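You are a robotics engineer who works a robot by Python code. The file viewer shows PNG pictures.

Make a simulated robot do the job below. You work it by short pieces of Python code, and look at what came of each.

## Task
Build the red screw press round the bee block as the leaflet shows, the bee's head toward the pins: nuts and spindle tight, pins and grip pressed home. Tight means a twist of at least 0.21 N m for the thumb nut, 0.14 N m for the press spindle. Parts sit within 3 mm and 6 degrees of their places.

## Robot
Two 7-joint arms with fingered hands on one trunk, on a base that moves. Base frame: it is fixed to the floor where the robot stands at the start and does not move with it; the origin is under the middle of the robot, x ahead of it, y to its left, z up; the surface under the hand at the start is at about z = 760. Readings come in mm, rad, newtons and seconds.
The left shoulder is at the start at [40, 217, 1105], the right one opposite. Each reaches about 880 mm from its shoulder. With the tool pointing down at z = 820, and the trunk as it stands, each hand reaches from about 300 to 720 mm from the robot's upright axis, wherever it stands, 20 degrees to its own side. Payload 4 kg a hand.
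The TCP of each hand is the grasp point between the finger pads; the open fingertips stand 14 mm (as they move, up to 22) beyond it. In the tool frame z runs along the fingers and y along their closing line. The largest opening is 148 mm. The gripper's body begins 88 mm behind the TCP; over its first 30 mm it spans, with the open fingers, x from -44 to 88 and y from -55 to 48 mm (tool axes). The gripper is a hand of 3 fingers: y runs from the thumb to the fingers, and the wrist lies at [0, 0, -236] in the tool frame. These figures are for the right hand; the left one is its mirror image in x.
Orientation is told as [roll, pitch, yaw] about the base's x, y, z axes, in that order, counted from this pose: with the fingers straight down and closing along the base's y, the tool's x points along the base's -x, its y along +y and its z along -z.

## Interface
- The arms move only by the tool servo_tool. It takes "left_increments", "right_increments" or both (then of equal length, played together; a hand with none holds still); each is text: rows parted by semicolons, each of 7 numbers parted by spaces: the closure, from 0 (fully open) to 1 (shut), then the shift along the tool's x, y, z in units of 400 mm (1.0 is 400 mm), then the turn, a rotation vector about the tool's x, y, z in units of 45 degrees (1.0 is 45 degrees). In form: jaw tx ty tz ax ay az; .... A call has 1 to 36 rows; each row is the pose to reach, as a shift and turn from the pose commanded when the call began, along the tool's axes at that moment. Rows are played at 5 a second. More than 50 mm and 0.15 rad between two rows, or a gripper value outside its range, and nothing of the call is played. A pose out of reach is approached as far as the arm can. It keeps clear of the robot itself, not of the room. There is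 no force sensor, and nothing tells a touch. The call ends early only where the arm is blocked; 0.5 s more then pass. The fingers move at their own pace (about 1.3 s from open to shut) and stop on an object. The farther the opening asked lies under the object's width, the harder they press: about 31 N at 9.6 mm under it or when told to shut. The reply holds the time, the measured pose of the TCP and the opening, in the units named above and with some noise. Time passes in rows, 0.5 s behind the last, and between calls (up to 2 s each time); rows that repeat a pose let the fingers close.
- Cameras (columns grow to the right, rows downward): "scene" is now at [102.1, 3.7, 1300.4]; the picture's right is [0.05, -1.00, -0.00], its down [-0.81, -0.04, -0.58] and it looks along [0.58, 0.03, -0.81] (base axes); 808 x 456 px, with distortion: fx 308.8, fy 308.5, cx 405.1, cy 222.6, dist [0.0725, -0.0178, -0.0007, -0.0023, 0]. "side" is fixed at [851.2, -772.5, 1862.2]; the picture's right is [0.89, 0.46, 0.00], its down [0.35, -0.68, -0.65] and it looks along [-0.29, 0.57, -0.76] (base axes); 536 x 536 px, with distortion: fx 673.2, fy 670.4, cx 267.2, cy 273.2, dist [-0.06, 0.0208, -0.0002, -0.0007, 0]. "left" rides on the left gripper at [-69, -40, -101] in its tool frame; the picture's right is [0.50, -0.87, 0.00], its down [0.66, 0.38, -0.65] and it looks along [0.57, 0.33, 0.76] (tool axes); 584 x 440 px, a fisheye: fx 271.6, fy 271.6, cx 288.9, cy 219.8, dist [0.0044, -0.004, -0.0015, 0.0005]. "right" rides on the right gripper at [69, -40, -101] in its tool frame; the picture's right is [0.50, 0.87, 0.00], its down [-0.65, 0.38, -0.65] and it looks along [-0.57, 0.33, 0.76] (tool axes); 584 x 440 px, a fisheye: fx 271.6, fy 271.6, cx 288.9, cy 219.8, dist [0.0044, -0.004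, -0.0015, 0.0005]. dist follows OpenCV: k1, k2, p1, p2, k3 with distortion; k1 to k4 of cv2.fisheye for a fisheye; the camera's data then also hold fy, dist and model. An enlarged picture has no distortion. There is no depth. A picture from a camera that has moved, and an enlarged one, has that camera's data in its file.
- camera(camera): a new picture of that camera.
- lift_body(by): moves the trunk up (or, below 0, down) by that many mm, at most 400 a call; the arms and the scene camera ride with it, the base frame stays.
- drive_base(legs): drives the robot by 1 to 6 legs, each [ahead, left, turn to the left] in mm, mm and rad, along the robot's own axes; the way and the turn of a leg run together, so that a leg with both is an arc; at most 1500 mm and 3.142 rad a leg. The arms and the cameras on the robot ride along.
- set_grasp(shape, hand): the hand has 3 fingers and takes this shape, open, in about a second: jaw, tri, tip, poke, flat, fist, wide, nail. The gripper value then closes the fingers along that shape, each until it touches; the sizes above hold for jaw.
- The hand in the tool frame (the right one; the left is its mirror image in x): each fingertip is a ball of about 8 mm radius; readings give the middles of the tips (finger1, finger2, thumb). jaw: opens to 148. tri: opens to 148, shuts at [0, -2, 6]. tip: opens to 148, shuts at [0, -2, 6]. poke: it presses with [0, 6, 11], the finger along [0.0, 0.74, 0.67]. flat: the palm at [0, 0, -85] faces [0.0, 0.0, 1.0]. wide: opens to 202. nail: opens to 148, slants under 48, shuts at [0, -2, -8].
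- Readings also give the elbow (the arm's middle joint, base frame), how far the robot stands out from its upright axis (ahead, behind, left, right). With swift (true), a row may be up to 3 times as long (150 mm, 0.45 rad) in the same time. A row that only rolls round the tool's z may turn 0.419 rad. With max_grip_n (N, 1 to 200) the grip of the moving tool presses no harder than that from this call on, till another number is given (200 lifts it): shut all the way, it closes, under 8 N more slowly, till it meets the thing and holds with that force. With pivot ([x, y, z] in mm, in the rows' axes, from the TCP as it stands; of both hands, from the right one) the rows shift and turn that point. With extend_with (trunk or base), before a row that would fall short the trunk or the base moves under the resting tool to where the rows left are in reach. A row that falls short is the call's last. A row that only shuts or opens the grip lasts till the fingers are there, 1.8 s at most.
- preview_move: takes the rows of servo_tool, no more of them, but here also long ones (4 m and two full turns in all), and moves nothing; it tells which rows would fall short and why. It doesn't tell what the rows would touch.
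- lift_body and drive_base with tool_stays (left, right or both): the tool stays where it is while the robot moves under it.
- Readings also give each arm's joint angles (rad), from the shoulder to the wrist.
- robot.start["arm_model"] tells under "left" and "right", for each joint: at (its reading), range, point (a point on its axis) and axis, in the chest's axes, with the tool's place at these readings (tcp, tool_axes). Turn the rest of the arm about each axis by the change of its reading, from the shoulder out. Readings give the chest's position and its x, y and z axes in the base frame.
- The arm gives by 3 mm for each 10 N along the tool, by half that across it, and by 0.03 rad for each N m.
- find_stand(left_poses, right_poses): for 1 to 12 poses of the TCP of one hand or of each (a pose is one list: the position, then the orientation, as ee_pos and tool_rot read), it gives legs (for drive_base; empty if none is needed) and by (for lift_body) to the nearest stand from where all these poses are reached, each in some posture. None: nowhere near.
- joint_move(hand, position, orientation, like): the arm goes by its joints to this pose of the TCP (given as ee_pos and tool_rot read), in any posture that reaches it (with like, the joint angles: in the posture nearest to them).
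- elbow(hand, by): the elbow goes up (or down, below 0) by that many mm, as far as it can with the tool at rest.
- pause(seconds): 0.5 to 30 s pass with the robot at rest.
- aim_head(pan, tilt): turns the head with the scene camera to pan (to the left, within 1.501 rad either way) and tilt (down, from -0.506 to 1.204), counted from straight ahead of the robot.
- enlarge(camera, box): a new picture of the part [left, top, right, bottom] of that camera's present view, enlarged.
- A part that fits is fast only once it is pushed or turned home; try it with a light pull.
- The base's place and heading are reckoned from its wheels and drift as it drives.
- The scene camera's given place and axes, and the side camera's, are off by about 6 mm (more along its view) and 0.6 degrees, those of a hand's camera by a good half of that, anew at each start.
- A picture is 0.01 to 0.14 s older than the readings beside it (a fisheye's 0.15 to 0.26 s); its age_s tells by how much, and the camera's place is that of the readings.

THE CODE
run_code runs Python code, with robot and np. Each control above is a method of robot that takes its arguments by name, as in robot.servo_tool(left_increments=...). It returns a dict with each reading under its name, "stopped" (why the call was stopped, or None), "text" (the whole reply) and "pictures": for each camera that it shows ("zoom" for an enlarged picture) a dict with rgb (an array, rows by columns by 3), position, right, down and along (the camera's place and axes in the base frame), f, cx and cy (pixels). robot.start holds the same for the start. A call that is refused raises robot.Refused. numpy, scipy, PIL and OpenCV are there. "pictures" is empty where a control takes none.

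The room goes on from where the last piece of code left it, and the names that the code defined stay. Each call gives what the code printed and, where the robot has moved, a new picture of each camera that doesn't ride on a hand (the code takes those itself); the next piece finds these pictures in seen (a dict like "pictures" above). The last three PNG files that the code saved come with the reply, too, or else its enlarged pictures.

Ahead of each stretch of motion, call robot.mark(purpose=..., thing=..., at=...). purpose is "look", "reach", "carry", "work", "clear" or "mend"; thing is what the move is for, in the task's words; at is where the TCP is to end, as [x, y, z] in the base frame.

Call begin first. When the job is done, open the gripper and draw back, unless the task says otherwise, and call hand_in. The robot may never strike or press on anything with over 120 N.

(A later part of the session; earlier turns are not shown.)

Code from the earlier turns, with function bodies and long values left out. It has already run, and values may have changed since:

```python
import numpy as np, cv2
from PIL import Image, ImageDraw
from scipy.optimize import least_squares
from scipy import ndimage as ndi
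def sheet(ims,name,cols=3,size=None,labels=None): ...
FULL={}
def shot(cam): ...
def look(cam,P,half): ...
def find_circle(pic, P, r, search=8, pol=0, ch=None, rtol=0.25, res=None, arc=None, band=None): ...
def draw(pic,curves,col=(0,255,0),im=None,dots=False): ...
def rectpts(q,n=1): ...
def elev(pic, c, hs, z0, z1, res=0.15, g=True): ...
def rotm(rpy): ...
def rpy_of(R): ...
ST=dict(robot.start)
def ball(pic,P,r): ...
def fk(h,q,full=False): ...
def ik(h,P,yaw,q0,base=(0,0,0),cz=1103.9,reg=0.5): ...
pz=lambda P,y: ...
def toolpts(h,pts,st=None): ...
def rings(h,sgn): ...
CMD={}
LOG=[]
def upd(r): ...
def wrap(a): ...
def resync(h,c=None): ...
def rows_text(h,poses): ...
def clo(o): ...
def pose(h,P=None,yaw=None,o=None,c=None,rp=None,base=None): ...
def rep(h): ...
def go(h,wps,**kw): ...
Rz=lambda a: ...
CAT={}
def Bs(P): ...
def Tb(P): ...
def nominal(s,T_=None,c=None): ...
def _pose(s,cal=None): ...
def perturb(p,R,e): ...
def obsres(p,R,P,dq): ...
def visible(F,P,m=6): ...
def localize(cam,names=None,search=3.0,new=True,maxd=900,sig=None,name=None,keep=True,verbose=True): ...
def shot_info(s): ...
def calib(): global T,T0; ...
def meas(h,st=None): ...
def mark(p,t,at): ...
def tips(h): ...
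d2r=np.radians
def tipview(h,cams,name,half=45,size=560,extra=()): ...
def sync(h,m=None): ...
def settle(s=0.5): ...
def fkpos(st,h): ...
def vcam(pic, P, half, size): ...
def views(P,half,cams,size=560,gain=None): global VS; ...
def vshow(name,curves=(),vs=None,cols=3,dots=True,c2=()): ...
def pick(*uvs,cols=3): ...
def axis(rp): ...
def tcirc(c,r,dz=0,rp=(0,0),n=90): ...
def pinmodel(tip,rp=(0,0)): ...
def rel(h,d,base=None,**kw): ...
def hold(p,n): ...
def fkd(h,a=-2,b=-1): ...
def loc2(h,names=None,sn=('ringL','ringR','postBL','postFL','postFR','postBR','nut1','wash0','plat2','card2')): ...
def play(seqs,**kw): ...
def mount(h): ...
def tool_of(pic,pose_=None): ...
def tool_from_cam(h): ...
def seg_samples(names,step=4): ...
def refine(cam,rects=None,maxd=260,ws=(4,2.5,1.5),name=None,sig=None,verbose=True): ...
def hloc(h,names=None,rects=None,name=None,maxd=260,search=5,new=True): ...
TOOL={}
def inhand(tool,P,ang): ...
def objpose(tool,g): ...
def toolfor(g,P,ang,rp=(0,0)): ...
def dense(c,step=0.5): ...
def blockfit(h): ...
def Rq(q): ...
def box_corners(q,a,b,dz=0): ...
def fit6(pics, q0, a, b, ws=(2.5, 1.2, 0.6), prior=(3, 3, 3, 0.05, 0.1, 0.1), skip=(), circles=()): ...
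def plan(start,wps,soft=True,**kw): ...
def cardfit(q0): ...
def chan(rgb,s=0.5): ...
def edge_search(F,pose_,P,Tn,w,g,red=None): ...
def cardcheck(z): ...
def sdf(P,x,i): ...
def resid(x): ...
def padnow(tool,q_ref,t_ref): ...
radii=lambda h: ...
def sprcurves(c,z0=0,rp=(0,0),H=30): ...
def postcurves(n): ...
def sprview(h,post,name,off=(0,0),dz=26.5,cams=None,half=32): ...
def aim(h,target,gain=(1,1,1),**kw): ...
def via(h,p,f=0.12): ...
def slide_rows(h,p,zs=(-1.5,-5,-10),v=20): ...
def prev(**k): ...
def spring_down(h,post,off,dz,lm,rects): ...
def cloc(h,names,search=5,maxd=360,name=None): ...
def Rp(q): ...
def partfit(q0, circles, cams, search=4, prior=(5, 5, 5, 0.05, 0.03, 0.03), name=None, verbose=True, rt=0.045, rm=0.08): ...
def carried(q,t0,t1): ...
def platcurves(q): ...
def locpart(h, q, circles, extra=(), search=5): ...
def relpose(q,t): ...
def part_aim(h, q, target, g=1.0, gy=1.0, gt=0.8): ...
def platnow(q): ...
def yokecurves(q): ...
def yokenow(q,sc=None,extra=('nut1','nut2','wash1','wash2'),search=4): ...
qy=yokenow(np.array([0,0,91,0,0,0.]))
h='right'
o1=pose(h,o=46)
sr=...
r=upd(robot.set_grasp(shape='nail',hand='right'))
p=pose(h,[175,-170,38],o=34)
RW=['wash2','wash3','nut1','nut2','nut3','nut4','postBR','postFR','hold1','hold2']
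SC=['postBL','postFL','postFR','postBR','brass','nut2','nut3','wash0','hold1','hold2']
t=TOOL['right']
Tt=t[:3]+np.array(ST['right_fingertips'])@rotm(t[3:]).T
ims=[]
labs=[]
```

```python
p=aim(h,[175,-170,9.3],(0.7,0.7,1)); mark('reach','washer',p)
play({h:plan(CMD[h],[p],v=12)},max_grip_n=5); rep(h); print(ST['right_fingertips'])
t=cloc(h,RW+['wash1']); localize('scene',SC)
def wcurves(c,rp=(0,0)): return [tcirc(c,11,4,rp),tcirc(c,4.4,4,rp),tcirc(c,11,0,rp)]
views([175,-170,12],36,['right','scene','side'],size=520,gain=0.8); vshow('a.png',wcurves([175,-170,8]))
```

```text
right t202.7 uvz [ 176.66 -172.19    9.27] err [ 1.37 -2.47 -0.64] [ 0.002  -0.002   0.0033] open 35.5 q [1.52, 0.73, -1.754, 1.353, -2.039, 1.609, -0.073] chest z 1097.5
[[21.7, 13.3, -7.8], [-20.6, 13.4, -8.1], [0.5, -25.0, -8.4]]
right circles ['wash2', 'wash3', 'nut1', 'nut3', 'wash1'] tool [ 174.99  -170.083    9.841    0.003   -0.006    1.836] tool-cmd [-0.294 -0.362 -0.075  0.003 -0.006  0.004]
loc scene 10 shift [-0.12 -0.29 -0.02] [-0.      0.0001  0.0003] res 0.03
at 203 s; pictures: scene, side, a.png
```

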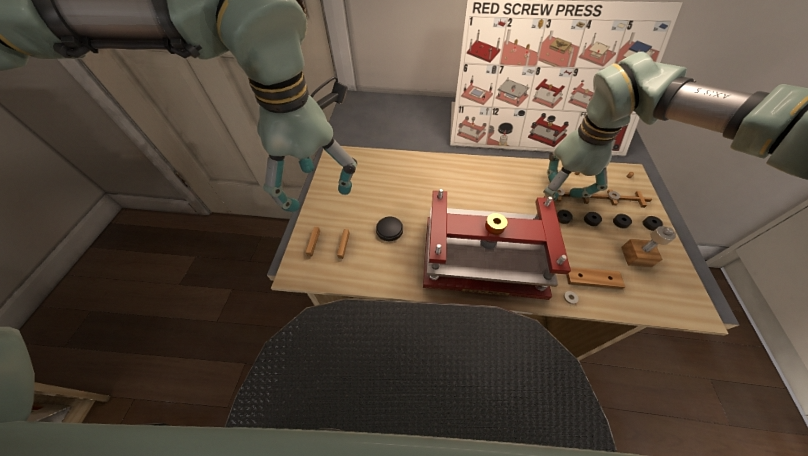

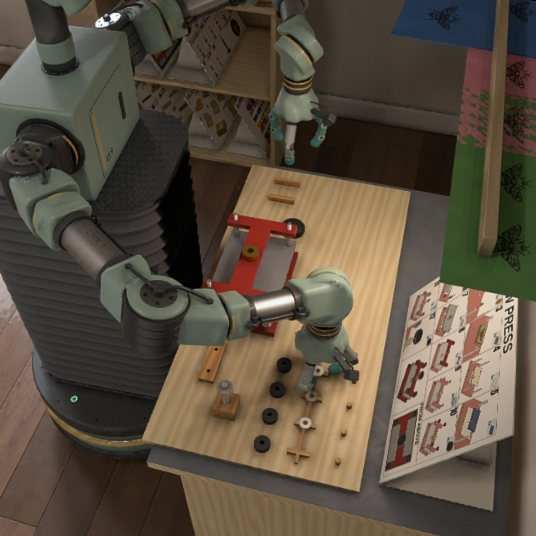

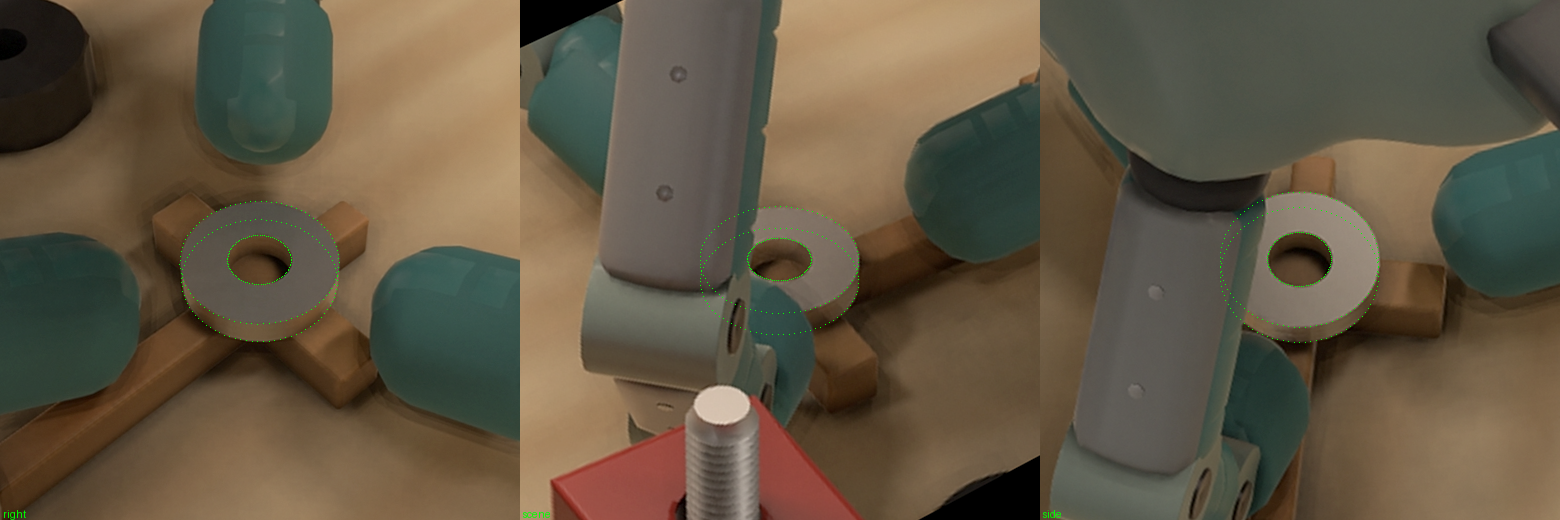

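```python
p1=rel(h,[0,0,-2.3]); p2=pose(h,c=1,base=p1); mark('reach','washer',p1)
play({h:[p1,p1,p2,p2]},max_grip_n=5); rep(h); print(ST['right_fingertips'],radii(h))
t=cloc(h,RW); localize('scene',SC)
WASH=[('hole',(0,0,4),4.4,1),('rim',(0,0,4),11,0)]
qw=partfit([175,-170,8,0,0,0],WASH,['right','scene','side'],name='b.png')
views([175,-170,12],30,['right','scene','side'],size=520,gain=0.8); vshow('a.png',wcurves([175,-170,8]))
```

```text
right t204.7 uvz [ 177.12 -171.07    6.97] err [ 1.84 -1.35 -0.64] [ 0.002  -0.002   0.0033] open 16.1 q [1.517, 0.73, -1.754, 1.354, -2.04, 1.606, -0.07] chest z 1097.5
[[13.9, 7.9, -8.7], [-13.2, 7.4, -8.8], [-0.3, -17.0, -7.8]] [16.0, 15.1, 17.0]
right circles ['wash2', 'wash3', 'nut1', 'nut3', 'hold2'] tool [ 174.757 -170.256    7.263    0.002   -0.005    1.836] tool-cmd [-0.526 -0.536 -0.353  0.002 -0.005  0.004]
loc scene 10 shift [-0.04 -0.31  0.08] [-0.      0.      0.0003] res 0.03 
part [ 176.91 -171.39    8.04] deg [-0.    0.01  0.02] {'ri:hole': 0.04, 'si:hole': 0.04}
at 205 s; pictures: scene, side, b.png, a.png
```

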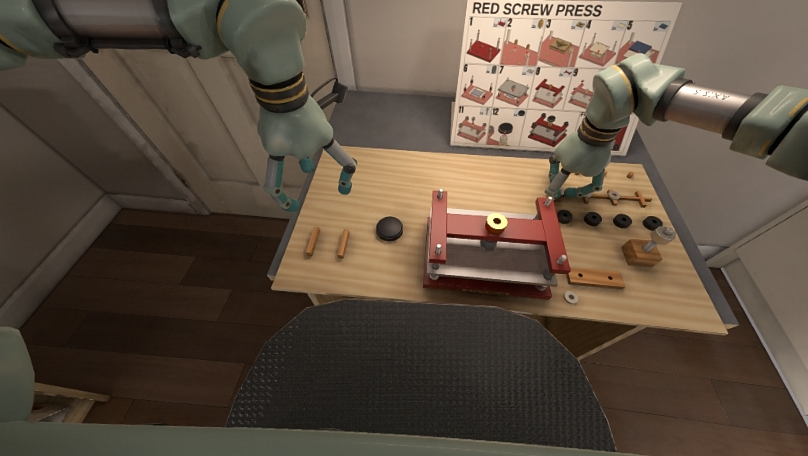

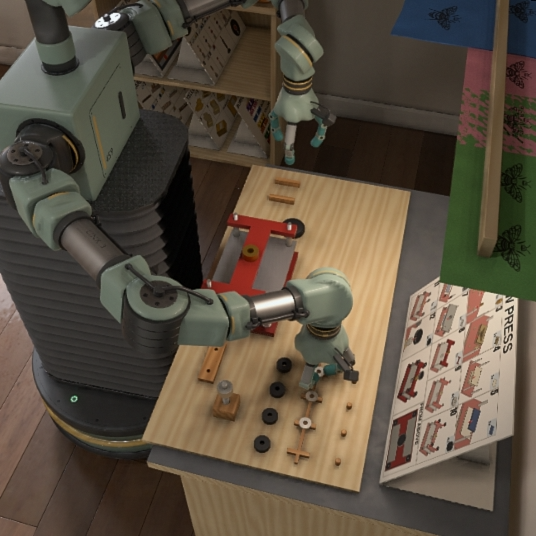

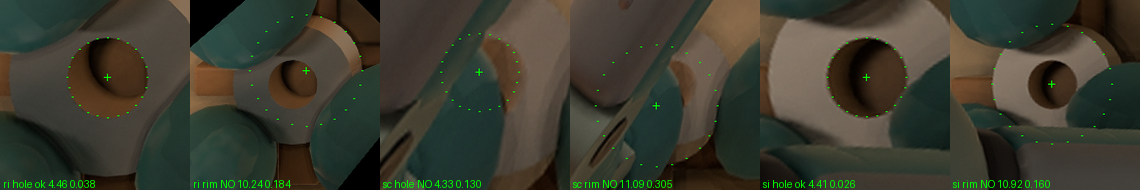

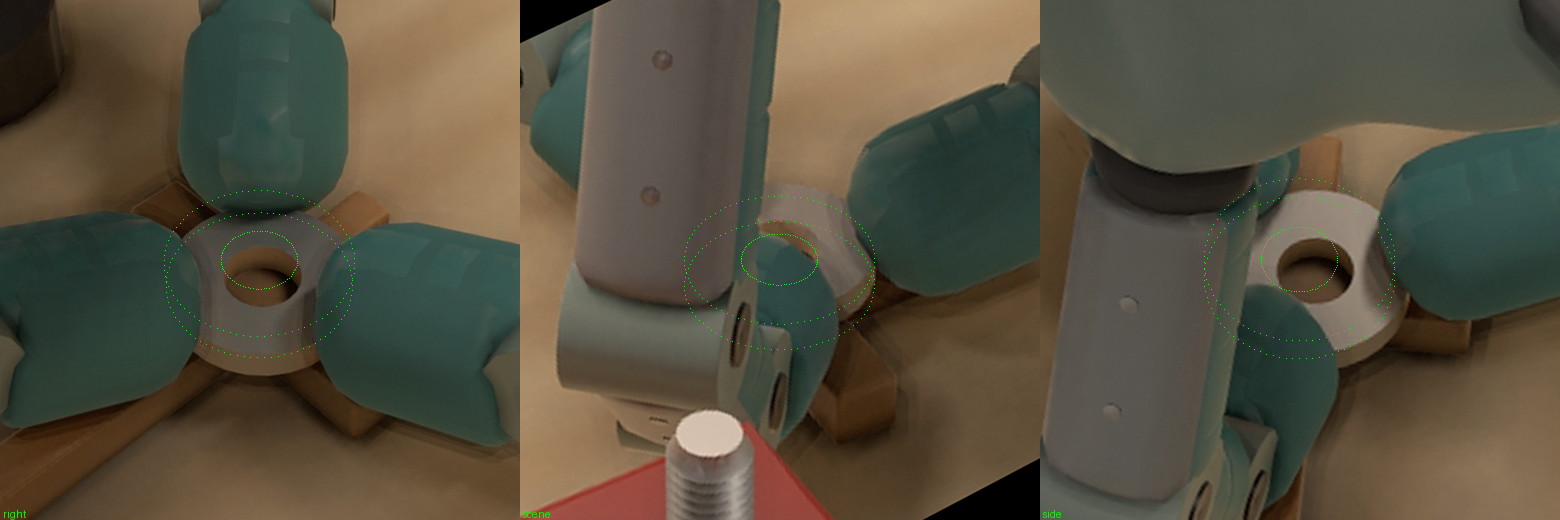

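```python
CAT.pop('wash1')
rows=[rel(h,[0,0,d]) for d in (3,9,16,19.7,20)]; mark('carry','washer',[57,92,123])
play({h:rows},max_grip_n=5); rep(h); print(ST['right_fingertips'],radii(h))
t=cloc(h,RW); localize('scene',SC)
qw=partfit([176.9,-171.4,28,0,0,0],WASH[:1],['right','scene','side'],name='b.png'); print(qw[:3]-t[:3])
views(qw[:3]+[0,0,4],30,['right','scene','side'],size=520,gain=0.8); vshow('a.png',wcurves(qw[:3]))
```

```text
right t205.9 uvz [ 176.77 -169.96   25.97] err [ 1.48 -0.24 -1.64] [ 0.002  -0.003   0.0033] open 15.6 q [1.555, 0.735, -1.756, 1.368, -2.033, 1.642, -0.08] chest z 1097.5
[[13.2, 7.9, -7.7], [-13.0, 7.2, -8.3], [-0.3, -17.0, -7.8]] [15.4, 14.9, 17.0]
right circles ['wash2', 'wash3', 'nut1', 'nut3', 'nut4', 'hold2'] tool [ 174.731 -169.457   24.73     0.002   -0.005    1.836] tool-cmd [-0.553  0.263 -2.885  0.002 -0.005  0.004]
loc scene 10 shift [-0.07 -0.31 -0.02] [ 0.     -0.      0.0003] res 0.03 
part [ 176.98 -171.33   28.04] deg [-0. -0.  0.] {'si:hole': 0.0}
[ 2.2501 -1.873   3.3084]
at 206 s; pictures: scene, side, b.png, a.png
```

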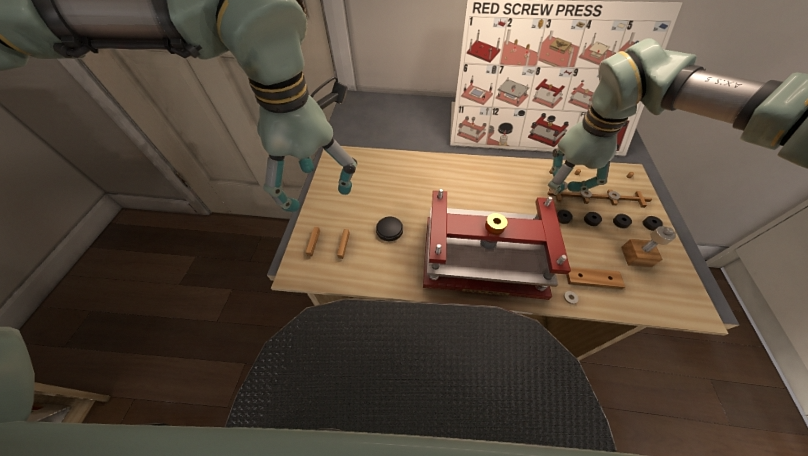

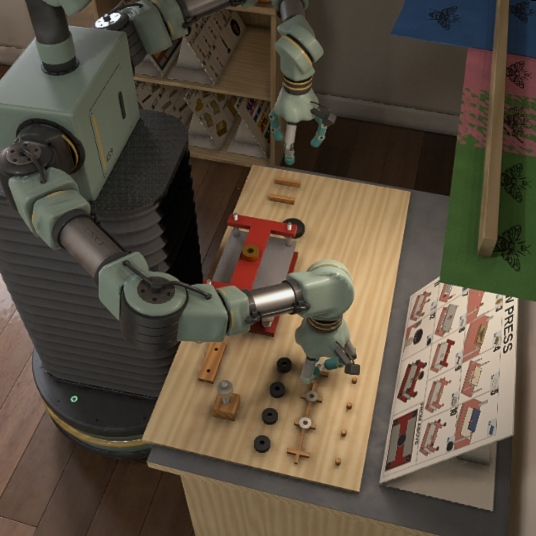

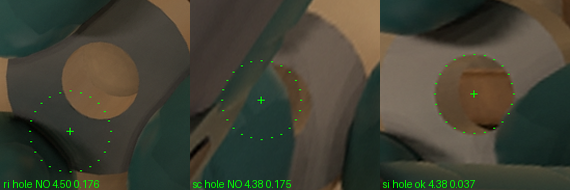

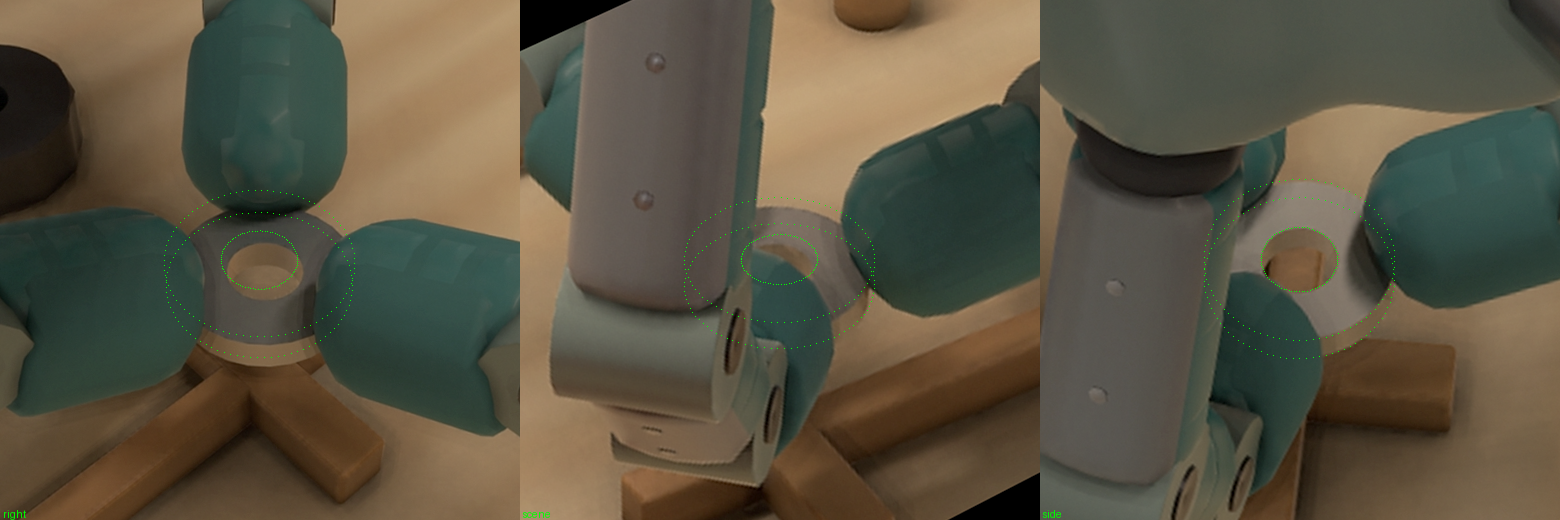

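```python
src='''
def holefit(P,r,cams,search=3.5,sz=1.0,name=None):
    P=np.array(P,float); obs=[]; ims=[]; labs=[]
    for cam in cams:
        if not visible(FULL[cam],P): continue
        pic=look(cam,P,r+search+3); best=None
        for pol in (1,-1,0):
            try: o=find_circle(pic,P,r,search=search,pol=pol,rtol=0.03,res=0.1)
            except Exception: continue
            s=o['rms']+abs(o['r']/r-1)
            if best is None or s<best[0]: best=(s,o)
        o=best[1]; good=o['rms']<0.07 and abs(o['r']/r-1)<0.04
        ims.append(o['im']); labs.append('%s %s %.2f %.3f'%(cam,'ok' if good else 'NO',o['r'],o['rms']))
        if good: obs.append((cam,)+pic.ray(o['uv']))
    if name: sheet(ims,name,4,260,labs)
    er=lambda X:np.array([(X-p)-d*((X-p)@d) for _,p,d in obs]).reshape(-1,3)
    X=least_squares(lambda X:np.r_[er(X).ravel()/0.12,(X-P)/[5,5,sz]],P,loss='soft_l1').x
    print('hole',X.round(2),{o[0]:round(float(e),2) for o,e in zip(obs,np.linalg.norm(er(X),axis=1))})
    return X
'''
open('/workdir/runs/start0/tk13.py','w').write(src); exec(compile(src,'/workdir/runs/start0/tk13.py','exec'))
X=holefit(t[:3]+[2.2,-1.2,4.8],4.4,['right','scene','side'],name='b.png'); dW=X-t[:3]; print(dW)
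def over(post,d,z): P=CAT[post]['P']; return np.array([P[0]-d[0],P[1]-d[1],z])
tg=over('postBL',dW,125)
sr=plan(CMD[h],[pose(h,[168,-150,140]),pose(h,[tg[0],tg[1],140]),pose(h,tg)],v=36,acc=0.28,rnd=40)
print(np.array(sr)[:,:3].round(0).tolist())
prev(right=sr); mark('carry','washer',tg)
play({h:sr},max_grip_n=5); rep(h); print(radii(h))
LP=['postBL','postBR','postFL','postFR','brass','nut1','nut2','nut3','wash2','wash3','hold1','hold2','wash0']
t=cloc(h,[n for n in LP if n!='postBL']); localize('scene',[n for n in SC if n!='postBL']+['wash2','wash3'])
X=holefit(t[:3]+dW,4.4,['right','scene','side'],name='b.png'); print(X-t[:3])
views(X,30,['right','scene','side'],size=520,gain=0.8); vshow('a.png',wcurves(X-[0,0,4]),c2=postcurves('postBL')[:1])
```

```text
hole [ 176.84 -170.11   29.43] {'right': 0.39, 'side': 0.36}
[ 2.1136 -0.6563  4.7011]
[[175.0, -168.0, 37.0], [174.0, -165.0, 55.0], [172.0, -160.0, 82.0], [169.0, -153.0, 114.0], [160.0, -132.0, 137.0], [146.0, -103.0, 140.0], [132.0, -73.0, 140.0], [118.0, -43.0, 140.0], [104.0, -13.0, 140.0], [90.0, 17.0, 140.0], [76.0, 47.0, 140.0], [65.0, 71.0, 140.0], [57.0, 88.0, 137.0], [55.0, 93.0, 129.0], [55.0, 93.0, 125.0], [55.0, 93.0, 125.0]]
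rows {'right': 16} ok
right t209.9 uvz [ 57.43  91.86 123.57] err [ 2.54 -0.77 -1.43] [0.001  0.     0.0003] open 0.2 q [1.691, 0.328, -1.621, 1.766, -2.056, 1.861, 0.623] chest z 1097.7
[7.6, 6.9, 7.1]
right circles ['brass'] tool [ 54.696  92.857 124.208   0.001  -0.002   1.835] tool-cmd [-0.201  0.225 -0.792  0.001 -0.002  0.003]
loc scene 11 shift [-0.1  -0.21 -0.03] [-0.0001  0.      0.0004] res 0.04 
hole [ 56.81  92.2  128.91] {}
[ 2.1136 -0.6563  4.7011]
at 210 s; pictures: scene, side, b.png, a.png
```

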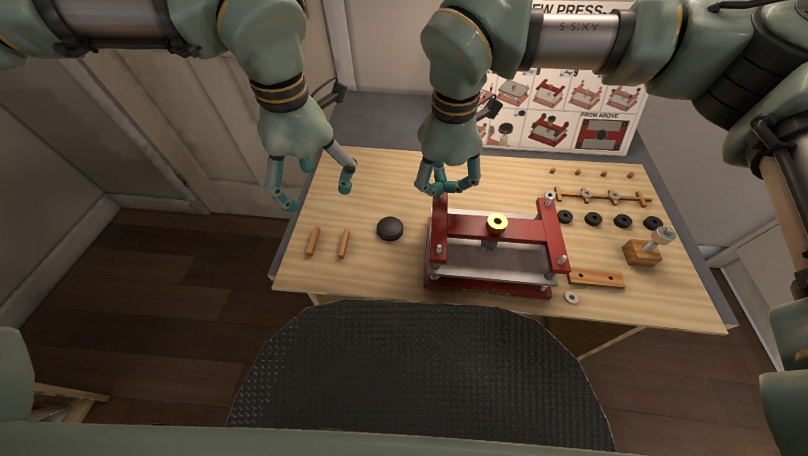

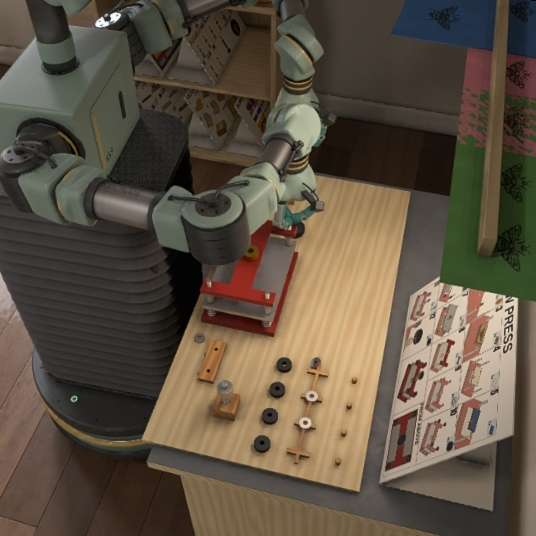

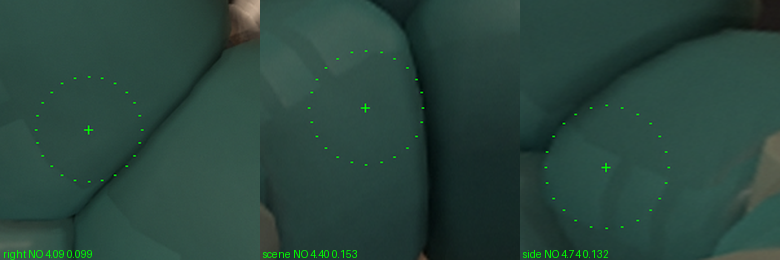

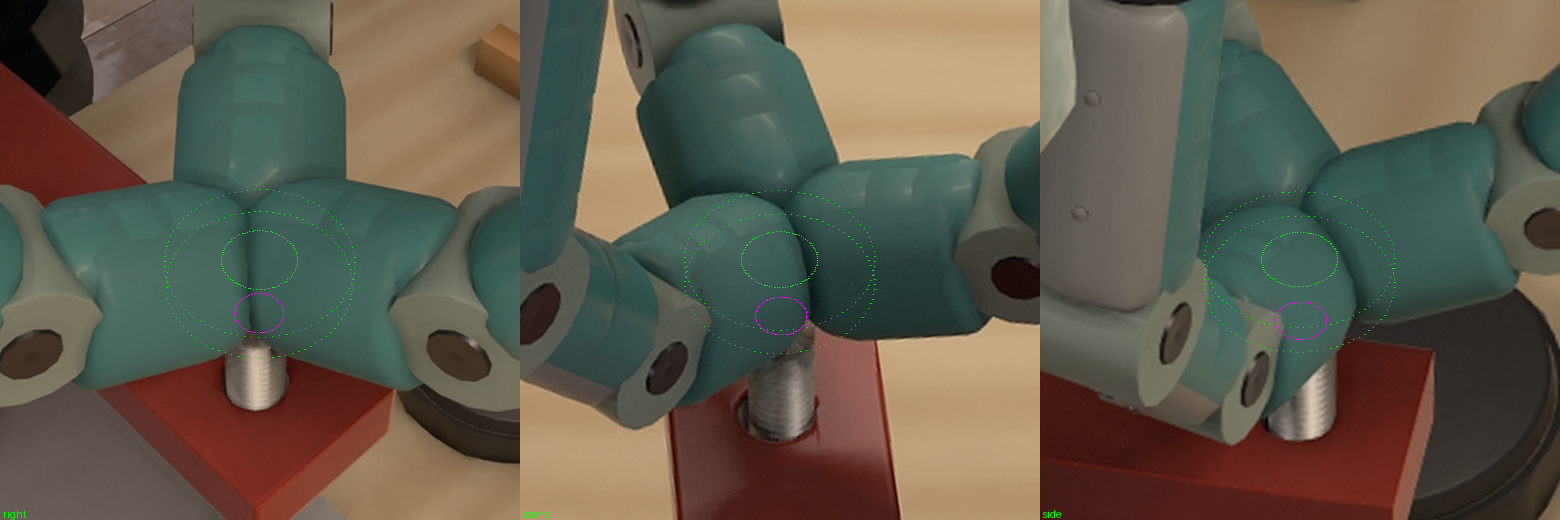

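```python
views([170,-155,5],45,['scene','side','right'],size=520,gain=0.8); vshow('a.png',[dense(rectpts([175,-170,0,40,6,8]))])
views([170,-155,5],22,['scene','side'],size=700,gain=0.8); vshow('b.png',[],cols=2)
for k in range(-8,0): print(k,LOG[k]['clock'],LOG[k]['right_grip_width'],LOG[k]['right_fingertips'])
```

```text
Traceback (most recent call last):
  File "code140", line 1, in <module>
    views([170,-155,5],45,['scene','side','right'],size=520,gain=0.8); vshow('a.png',[dense(rectpts([175,-170,0,40,6,8]))])
    ~~~~~^^^^^^^^^^^^^^^^^^^^^^^^^^^^^^^^^^^^^^^^^^^^^^^^^^^^^^^^^^^^
  File "code8", line 97, in look
    return zbox(cam,box)
  File "code8", line 90, in zbox
    r=robot.enlarge(camera=cam,box=[int(round(b)) for b in box]); return Pic(r['pictures']['zoom'],cam)
Refused: -84 is not a number from 0 to 440
at 210 s; pictures: 2771_zoom.png, 2772_zoom.png
```

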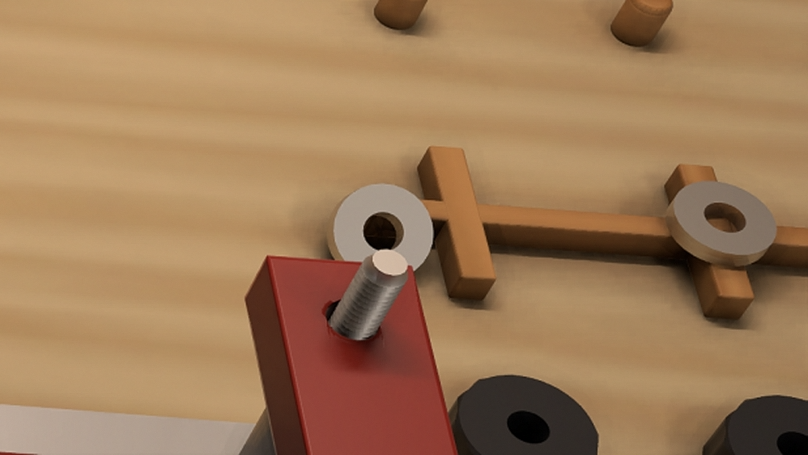

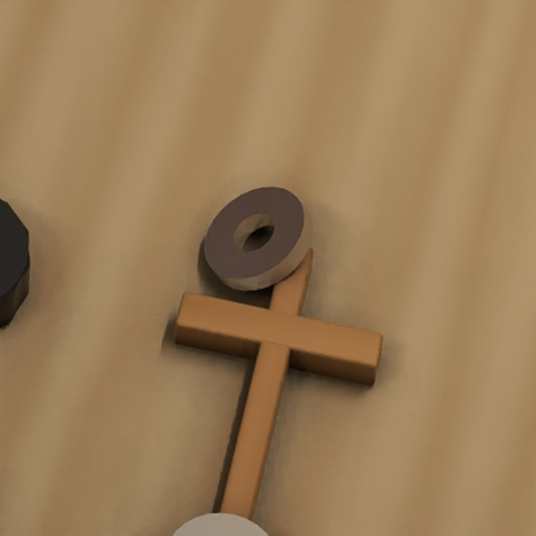

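```python
src='''
def discfit(vs,c0,rv0,radii_=(11,4.4),ws=(2.0,1.0,0.5,0.3),prior=None,skip=None):
    # top face of a washer: centre and tilt, from the edges of its rim and hole in several views
    x=np.r_[c0,rv0].astype(float); x0=x.copy(); ang=np.linspace(0,2*np.pi,72,endpoint=False); pr=np.array(prior if prior is not None else [10,10,10,1,1],float)
    L=np.concatenate([np.stack([r*np.cos(ang),r*np.sin(ang),0*ang],1) for r in radii_]); Tn=np.concatenate([np.stack([-np.sin(ang),np.cos(ang),0*ang],1) for r in radii_])
    gs=[ndi.gaussian_filter(v.rgb.astype(np.float32),(1.0,1.0,0)) for v in vs]
    for w in ws:
        R=axis(x[3:]); data=[]
        for v,g in zip(vs,gs):
            ps=v.pose(); ppm=v.f/np.linalg.norm(x[:3]-ps[0]); P=x[:3]+L@R.T
            uvm,ok=edge_search(v,ps,P,Tn@R.T,w*ppm,g*2.0); data.append((ps[0],v.ray(uvm[ok])[1],ok))
        def er(x):
            R=axis(x[3:]); n=R[:,2]; out=[]
            for p,d,ok in data:
                X=p+d*(((x[:3]-p)@n)/(d@n))[:,None]; out.append(np.linalg.norm(X-x[:3],axis=1)-np.linalg.norm(L[ok],axis=1))
            return np.concatenate(out)
        fs=0.25*w; f=lambda x:np.r_[(lambda r:np.sign(r)*fs*np.sqrt(np.log1p((r/fs)**2))/0.3)(er(x)),(x-x0)/pr]
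        x=least_squares(f,x).x
    r=er(x); print('disc',x[:3].round(2),'tilt deg',np.degrees(x[3:]).round(1),'n',(np.abs(r)<0.2).sum(),len(r)); return x
def disccurves(x,R=11,r=4.4,H=4): return [tcirc(x[:3],R,0,x[3:]),tcirc(x[:3],r,0,x[3:]),tcirc(x[:3],R,-H,x[3:])]
'''
open('/workdir/runs/start0/tk14.py','w').write(src); exec(compile(src,'/workdir/runs/start0/tk14.py','exec'))
vs=views([166,-150,8],24,['scene','side'],size=700,gain=0.8)
F1,F2=shot('scene'),shot('side')
vshow('b.png',[dense(rectpts([175,-170,0,40,6,8])),dense(rectpts([175,-250,0,6,200,8]))],cols=2)
```

```text
at 210 s; pictures: b.png
```

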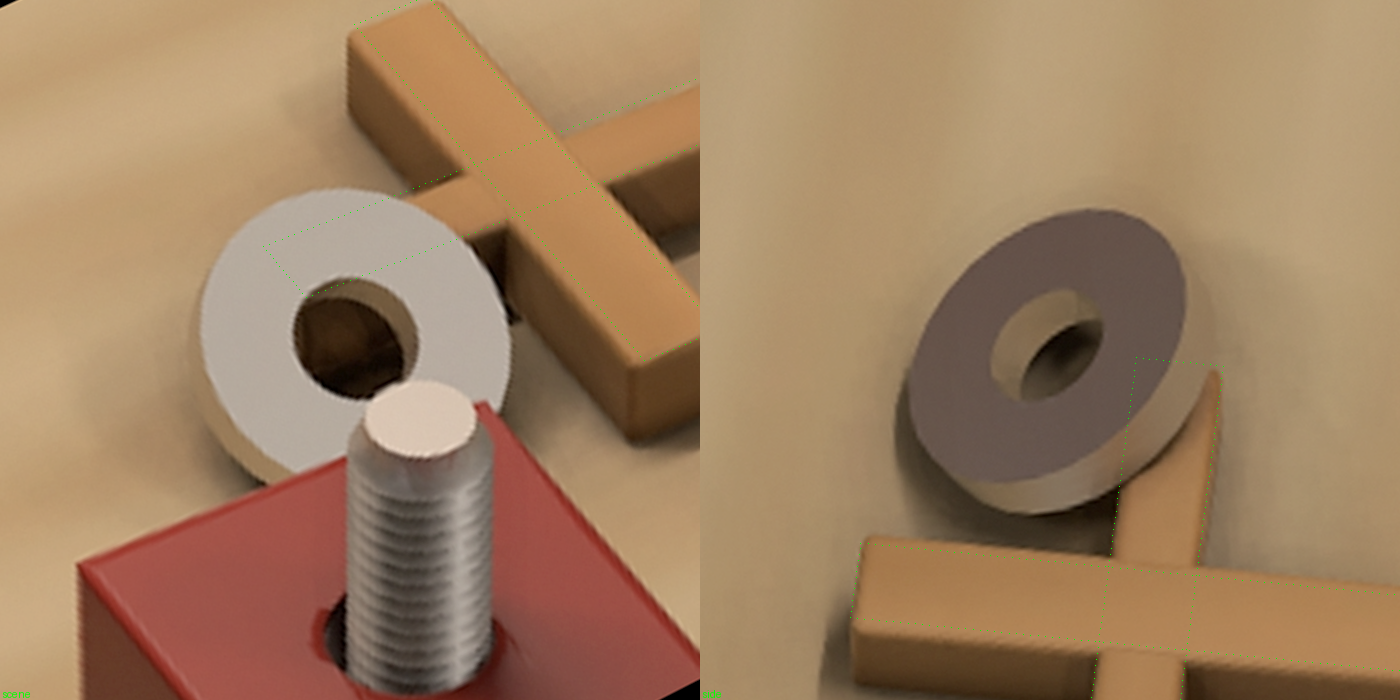

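```python
X,e=pick((355,340),(1047,345),cols=2); print(X,e)
x=discfit(vs,X,[0,-0.6],ws=(3,2,1,0.5,0.3)); XW1=x.copy()
vshow('b.png',disccurves(x),cols=2); print(axis(x[3:])[:,2])
```

```text
[ 165.8236 -150.2856    8.9335] [0.05, 0.05]
disc [ 165.82 -150.36    9.02] tilt deg [ -0.2 -30.3] n 272 280
[-0.5038  0.004   0.8638]
at 210 s; pictures: b.png
```

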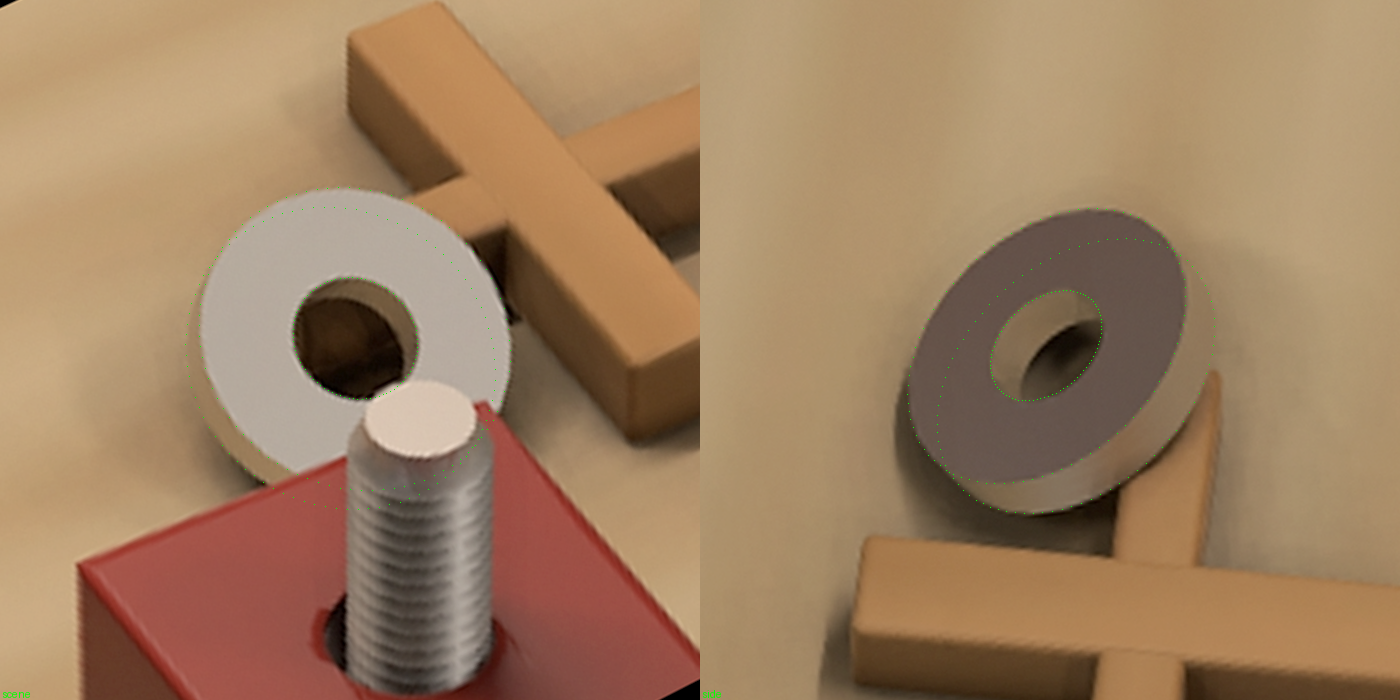

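```python
h='right'; dg=np.array([-0.7071,0.7071,0])
G2=np.array([175,-226,0.])+9.5*dg
sr=plan(CMD[h],[rel(h,[0,-2,16],o=20),pose(h,[140,-130,140],o=33),pose(h,G2+[0,0,70],o=33),pose(h,G2+[0,0,19],o=33)],rnd=35)
print(np.array(sr)[:,:3].round(0).tolist())
prev(right=sr); mark('reach','washer',G2)
play({h:sr},max_grip_n=5); rep(h); print(radii(h))
RW=['wash2','wash3','nut1','nut2','nut3','nut4','hold1','hold2']
t=cloc(h,RW); localize('scene',SC)
views([172,-223,12],40,['right','scene','side'],size=520,gain=0.8); vshow('a.png',wcurves([175,-226,8]))
```

```text
[[55.0, 92.0, 131.0], [61.0, 75.0, 140.0], [76.0, 36.0, 141.0], [91.0, -3.0, 141.0], [106.0, -42.0, 140.0], [121.0, -81.0, 140.0], [136.0, -120.0, 137.0], [148.0, -156.0, 120.0], [158.0, -188.0, 95.0], [167.0, -214.0, 67.0], [168.0, -219.0, 40.0], [168.0, -219.0, 24.0], [168.0, -219.0, 19.0], [168.0, -219.0, 19.0]]
rows {'right': 14} ok
right t213.6 uvz [ 168.48 -219.37   17.37] err [ 0.2  -0.09 -1.63] [ 0.001  -0.001   0.0003] open 31.8 q [1.552, 0.82, -1.784, 1.363, -2.014, 1.602, -0.155] chest z 1098.3
[24.1, 25.0, 22.7]
right circles ['wash2', 'wash3', 'nut2', 'nut4', 'hold1'] tool [ 167.554 -219.76    16.366    0.001   -0.003    1.835] tool-cmd [-0.728 -0.478 -2.634  0.001 -0.003  0.003]
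loc scene 10 shift [-0.09 -0.26 -0.04] [ 0.     -0.      0.0004] res 0.05
at 214 s; pictures: scene, side, a.png
```

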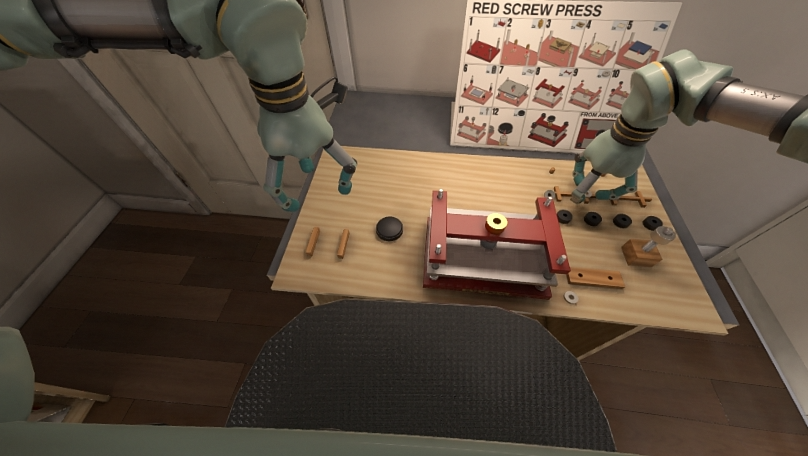

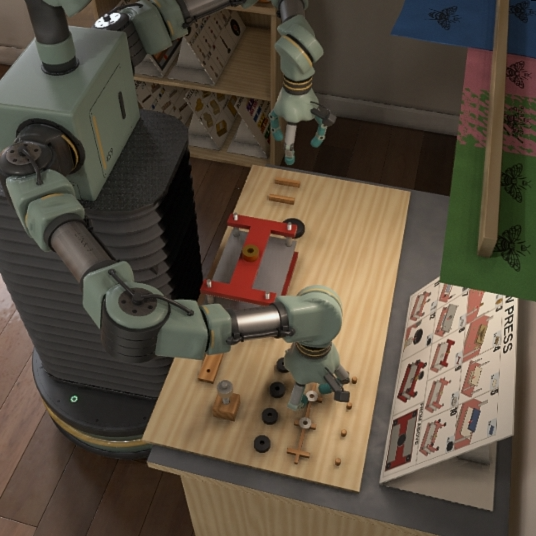

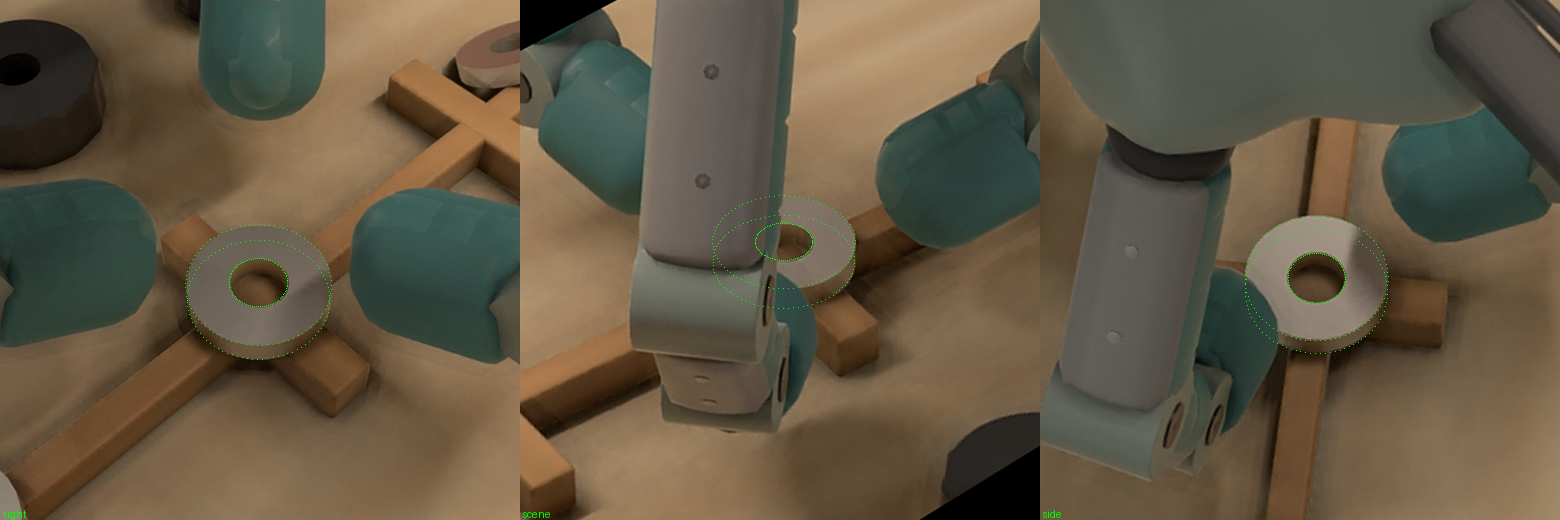

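```python
p=aim(h,G2+[0,0,0.0],(0.8,0.8,1),o=36.5); mark('reach','washer',p)
play({h:plan(CMD[h],[via(h,p,0.2),p],v=6,rnd=2)},max_grip_n=5); rep(h); print(ST['right_fingertips'],radii(h),fkd(h))
t=cloc(h,RW); localize('scene',SC)
views([172,-223,8],40,['right','scene','side'],size=520,gain=0.8); vshow('a.png',wcurves([175,-226,8]))
```

```text
right t215.2 uvz [ 170.7  -218.66    3.17] err [1.84 0.24 0.54] [ 0.001  -0.001   0.0003] open 35.1 q [1.522, 0.81, -1.78, 1.342, -2.014, 1.574, -0.152] chest z 1098.3
[[23.1, 12.5, -8.4], [-21.6, 12.9, -8.4], [0.4, -26.7, -8.3]] [26.3, 25.2, 26.7] [  1.74   0.32 -14.17]
right circles ['wash2', 'wash3', 'nut2', 'nut4', 'hold1'] tool [ 168.496 -218.843    2.387    0.002   -0.002    1.835] tool-cmd [-0.369  0.058 -0.247  0.002 -0.002  0.003]
loc scene 10 shift [-0.06 -0.25 -0.04] [0.     0.     0.0003] res 0.05
at 215 s; pictures: scene, side, a.png
```

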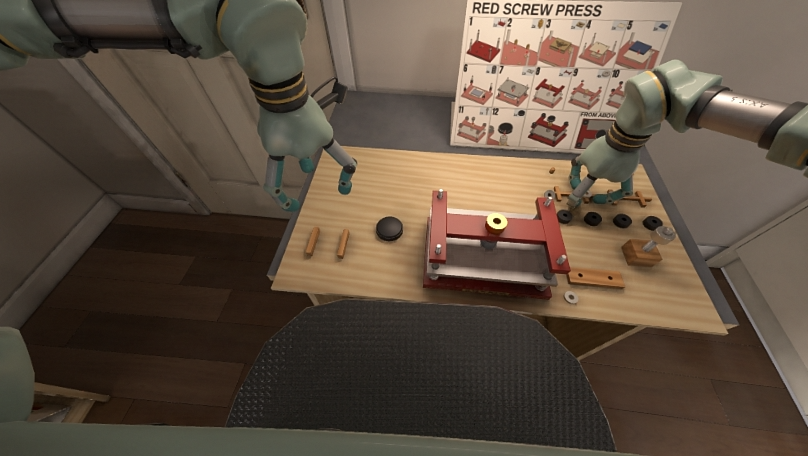

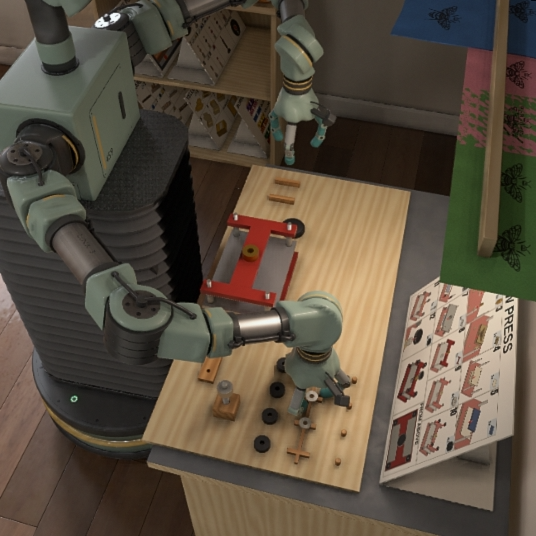

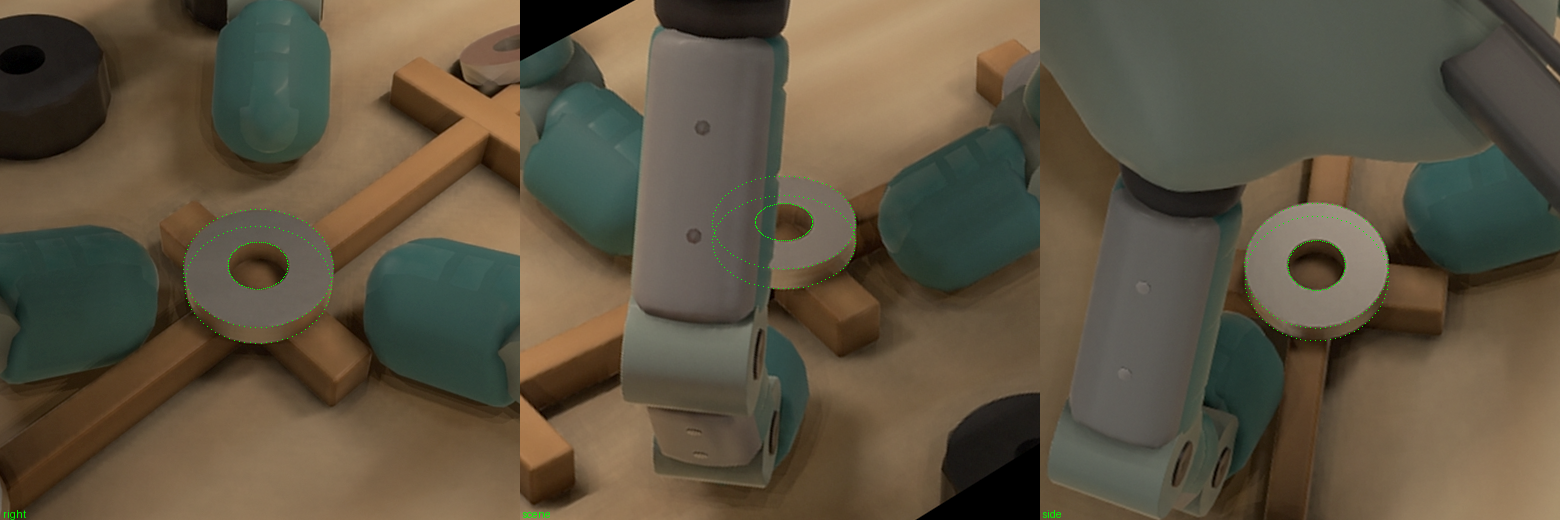

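```python
p=rel(h,[0,0,-1.6]); mark('reach','washer',p)
play({h:[rel(h,[0,0,-1.4]),p]},max_grip_n=5); rep(h); print(ST['right_fingertips'],radii(h),fkd(h))
t=cloc(h,RW)
```

```text
right t215.6 uvz [ 170.72 -218.56    2.27] err [1.86 0.34 1.24] [ 0.001  -0.001   0.0003] open 35.1 q [1.52, 0.81, -1.78, 1.34, -2.014, 1.573, -0.15] chest z 1098.3
[[23.1, 12.5, -8.4], [-21.6, 12.9, -8.4], [0.4, -26.7, -8.3]] [26.3, 25.2, 26.7] [-0.11 -0.59 -1.01]
right circles ['wash2', 'wash3', 'nut2', 'nut4'] tool [ 168.578 -218.254    2.251    0.002   -0.002    1.835] tool-cmd [-0.287  0.646  1.216  0.002 -0.002  0.002]
at 216 s; pictures: scene, side, 2834_zoom.png, 2835_zoom.png, 2836_zoom.png
```

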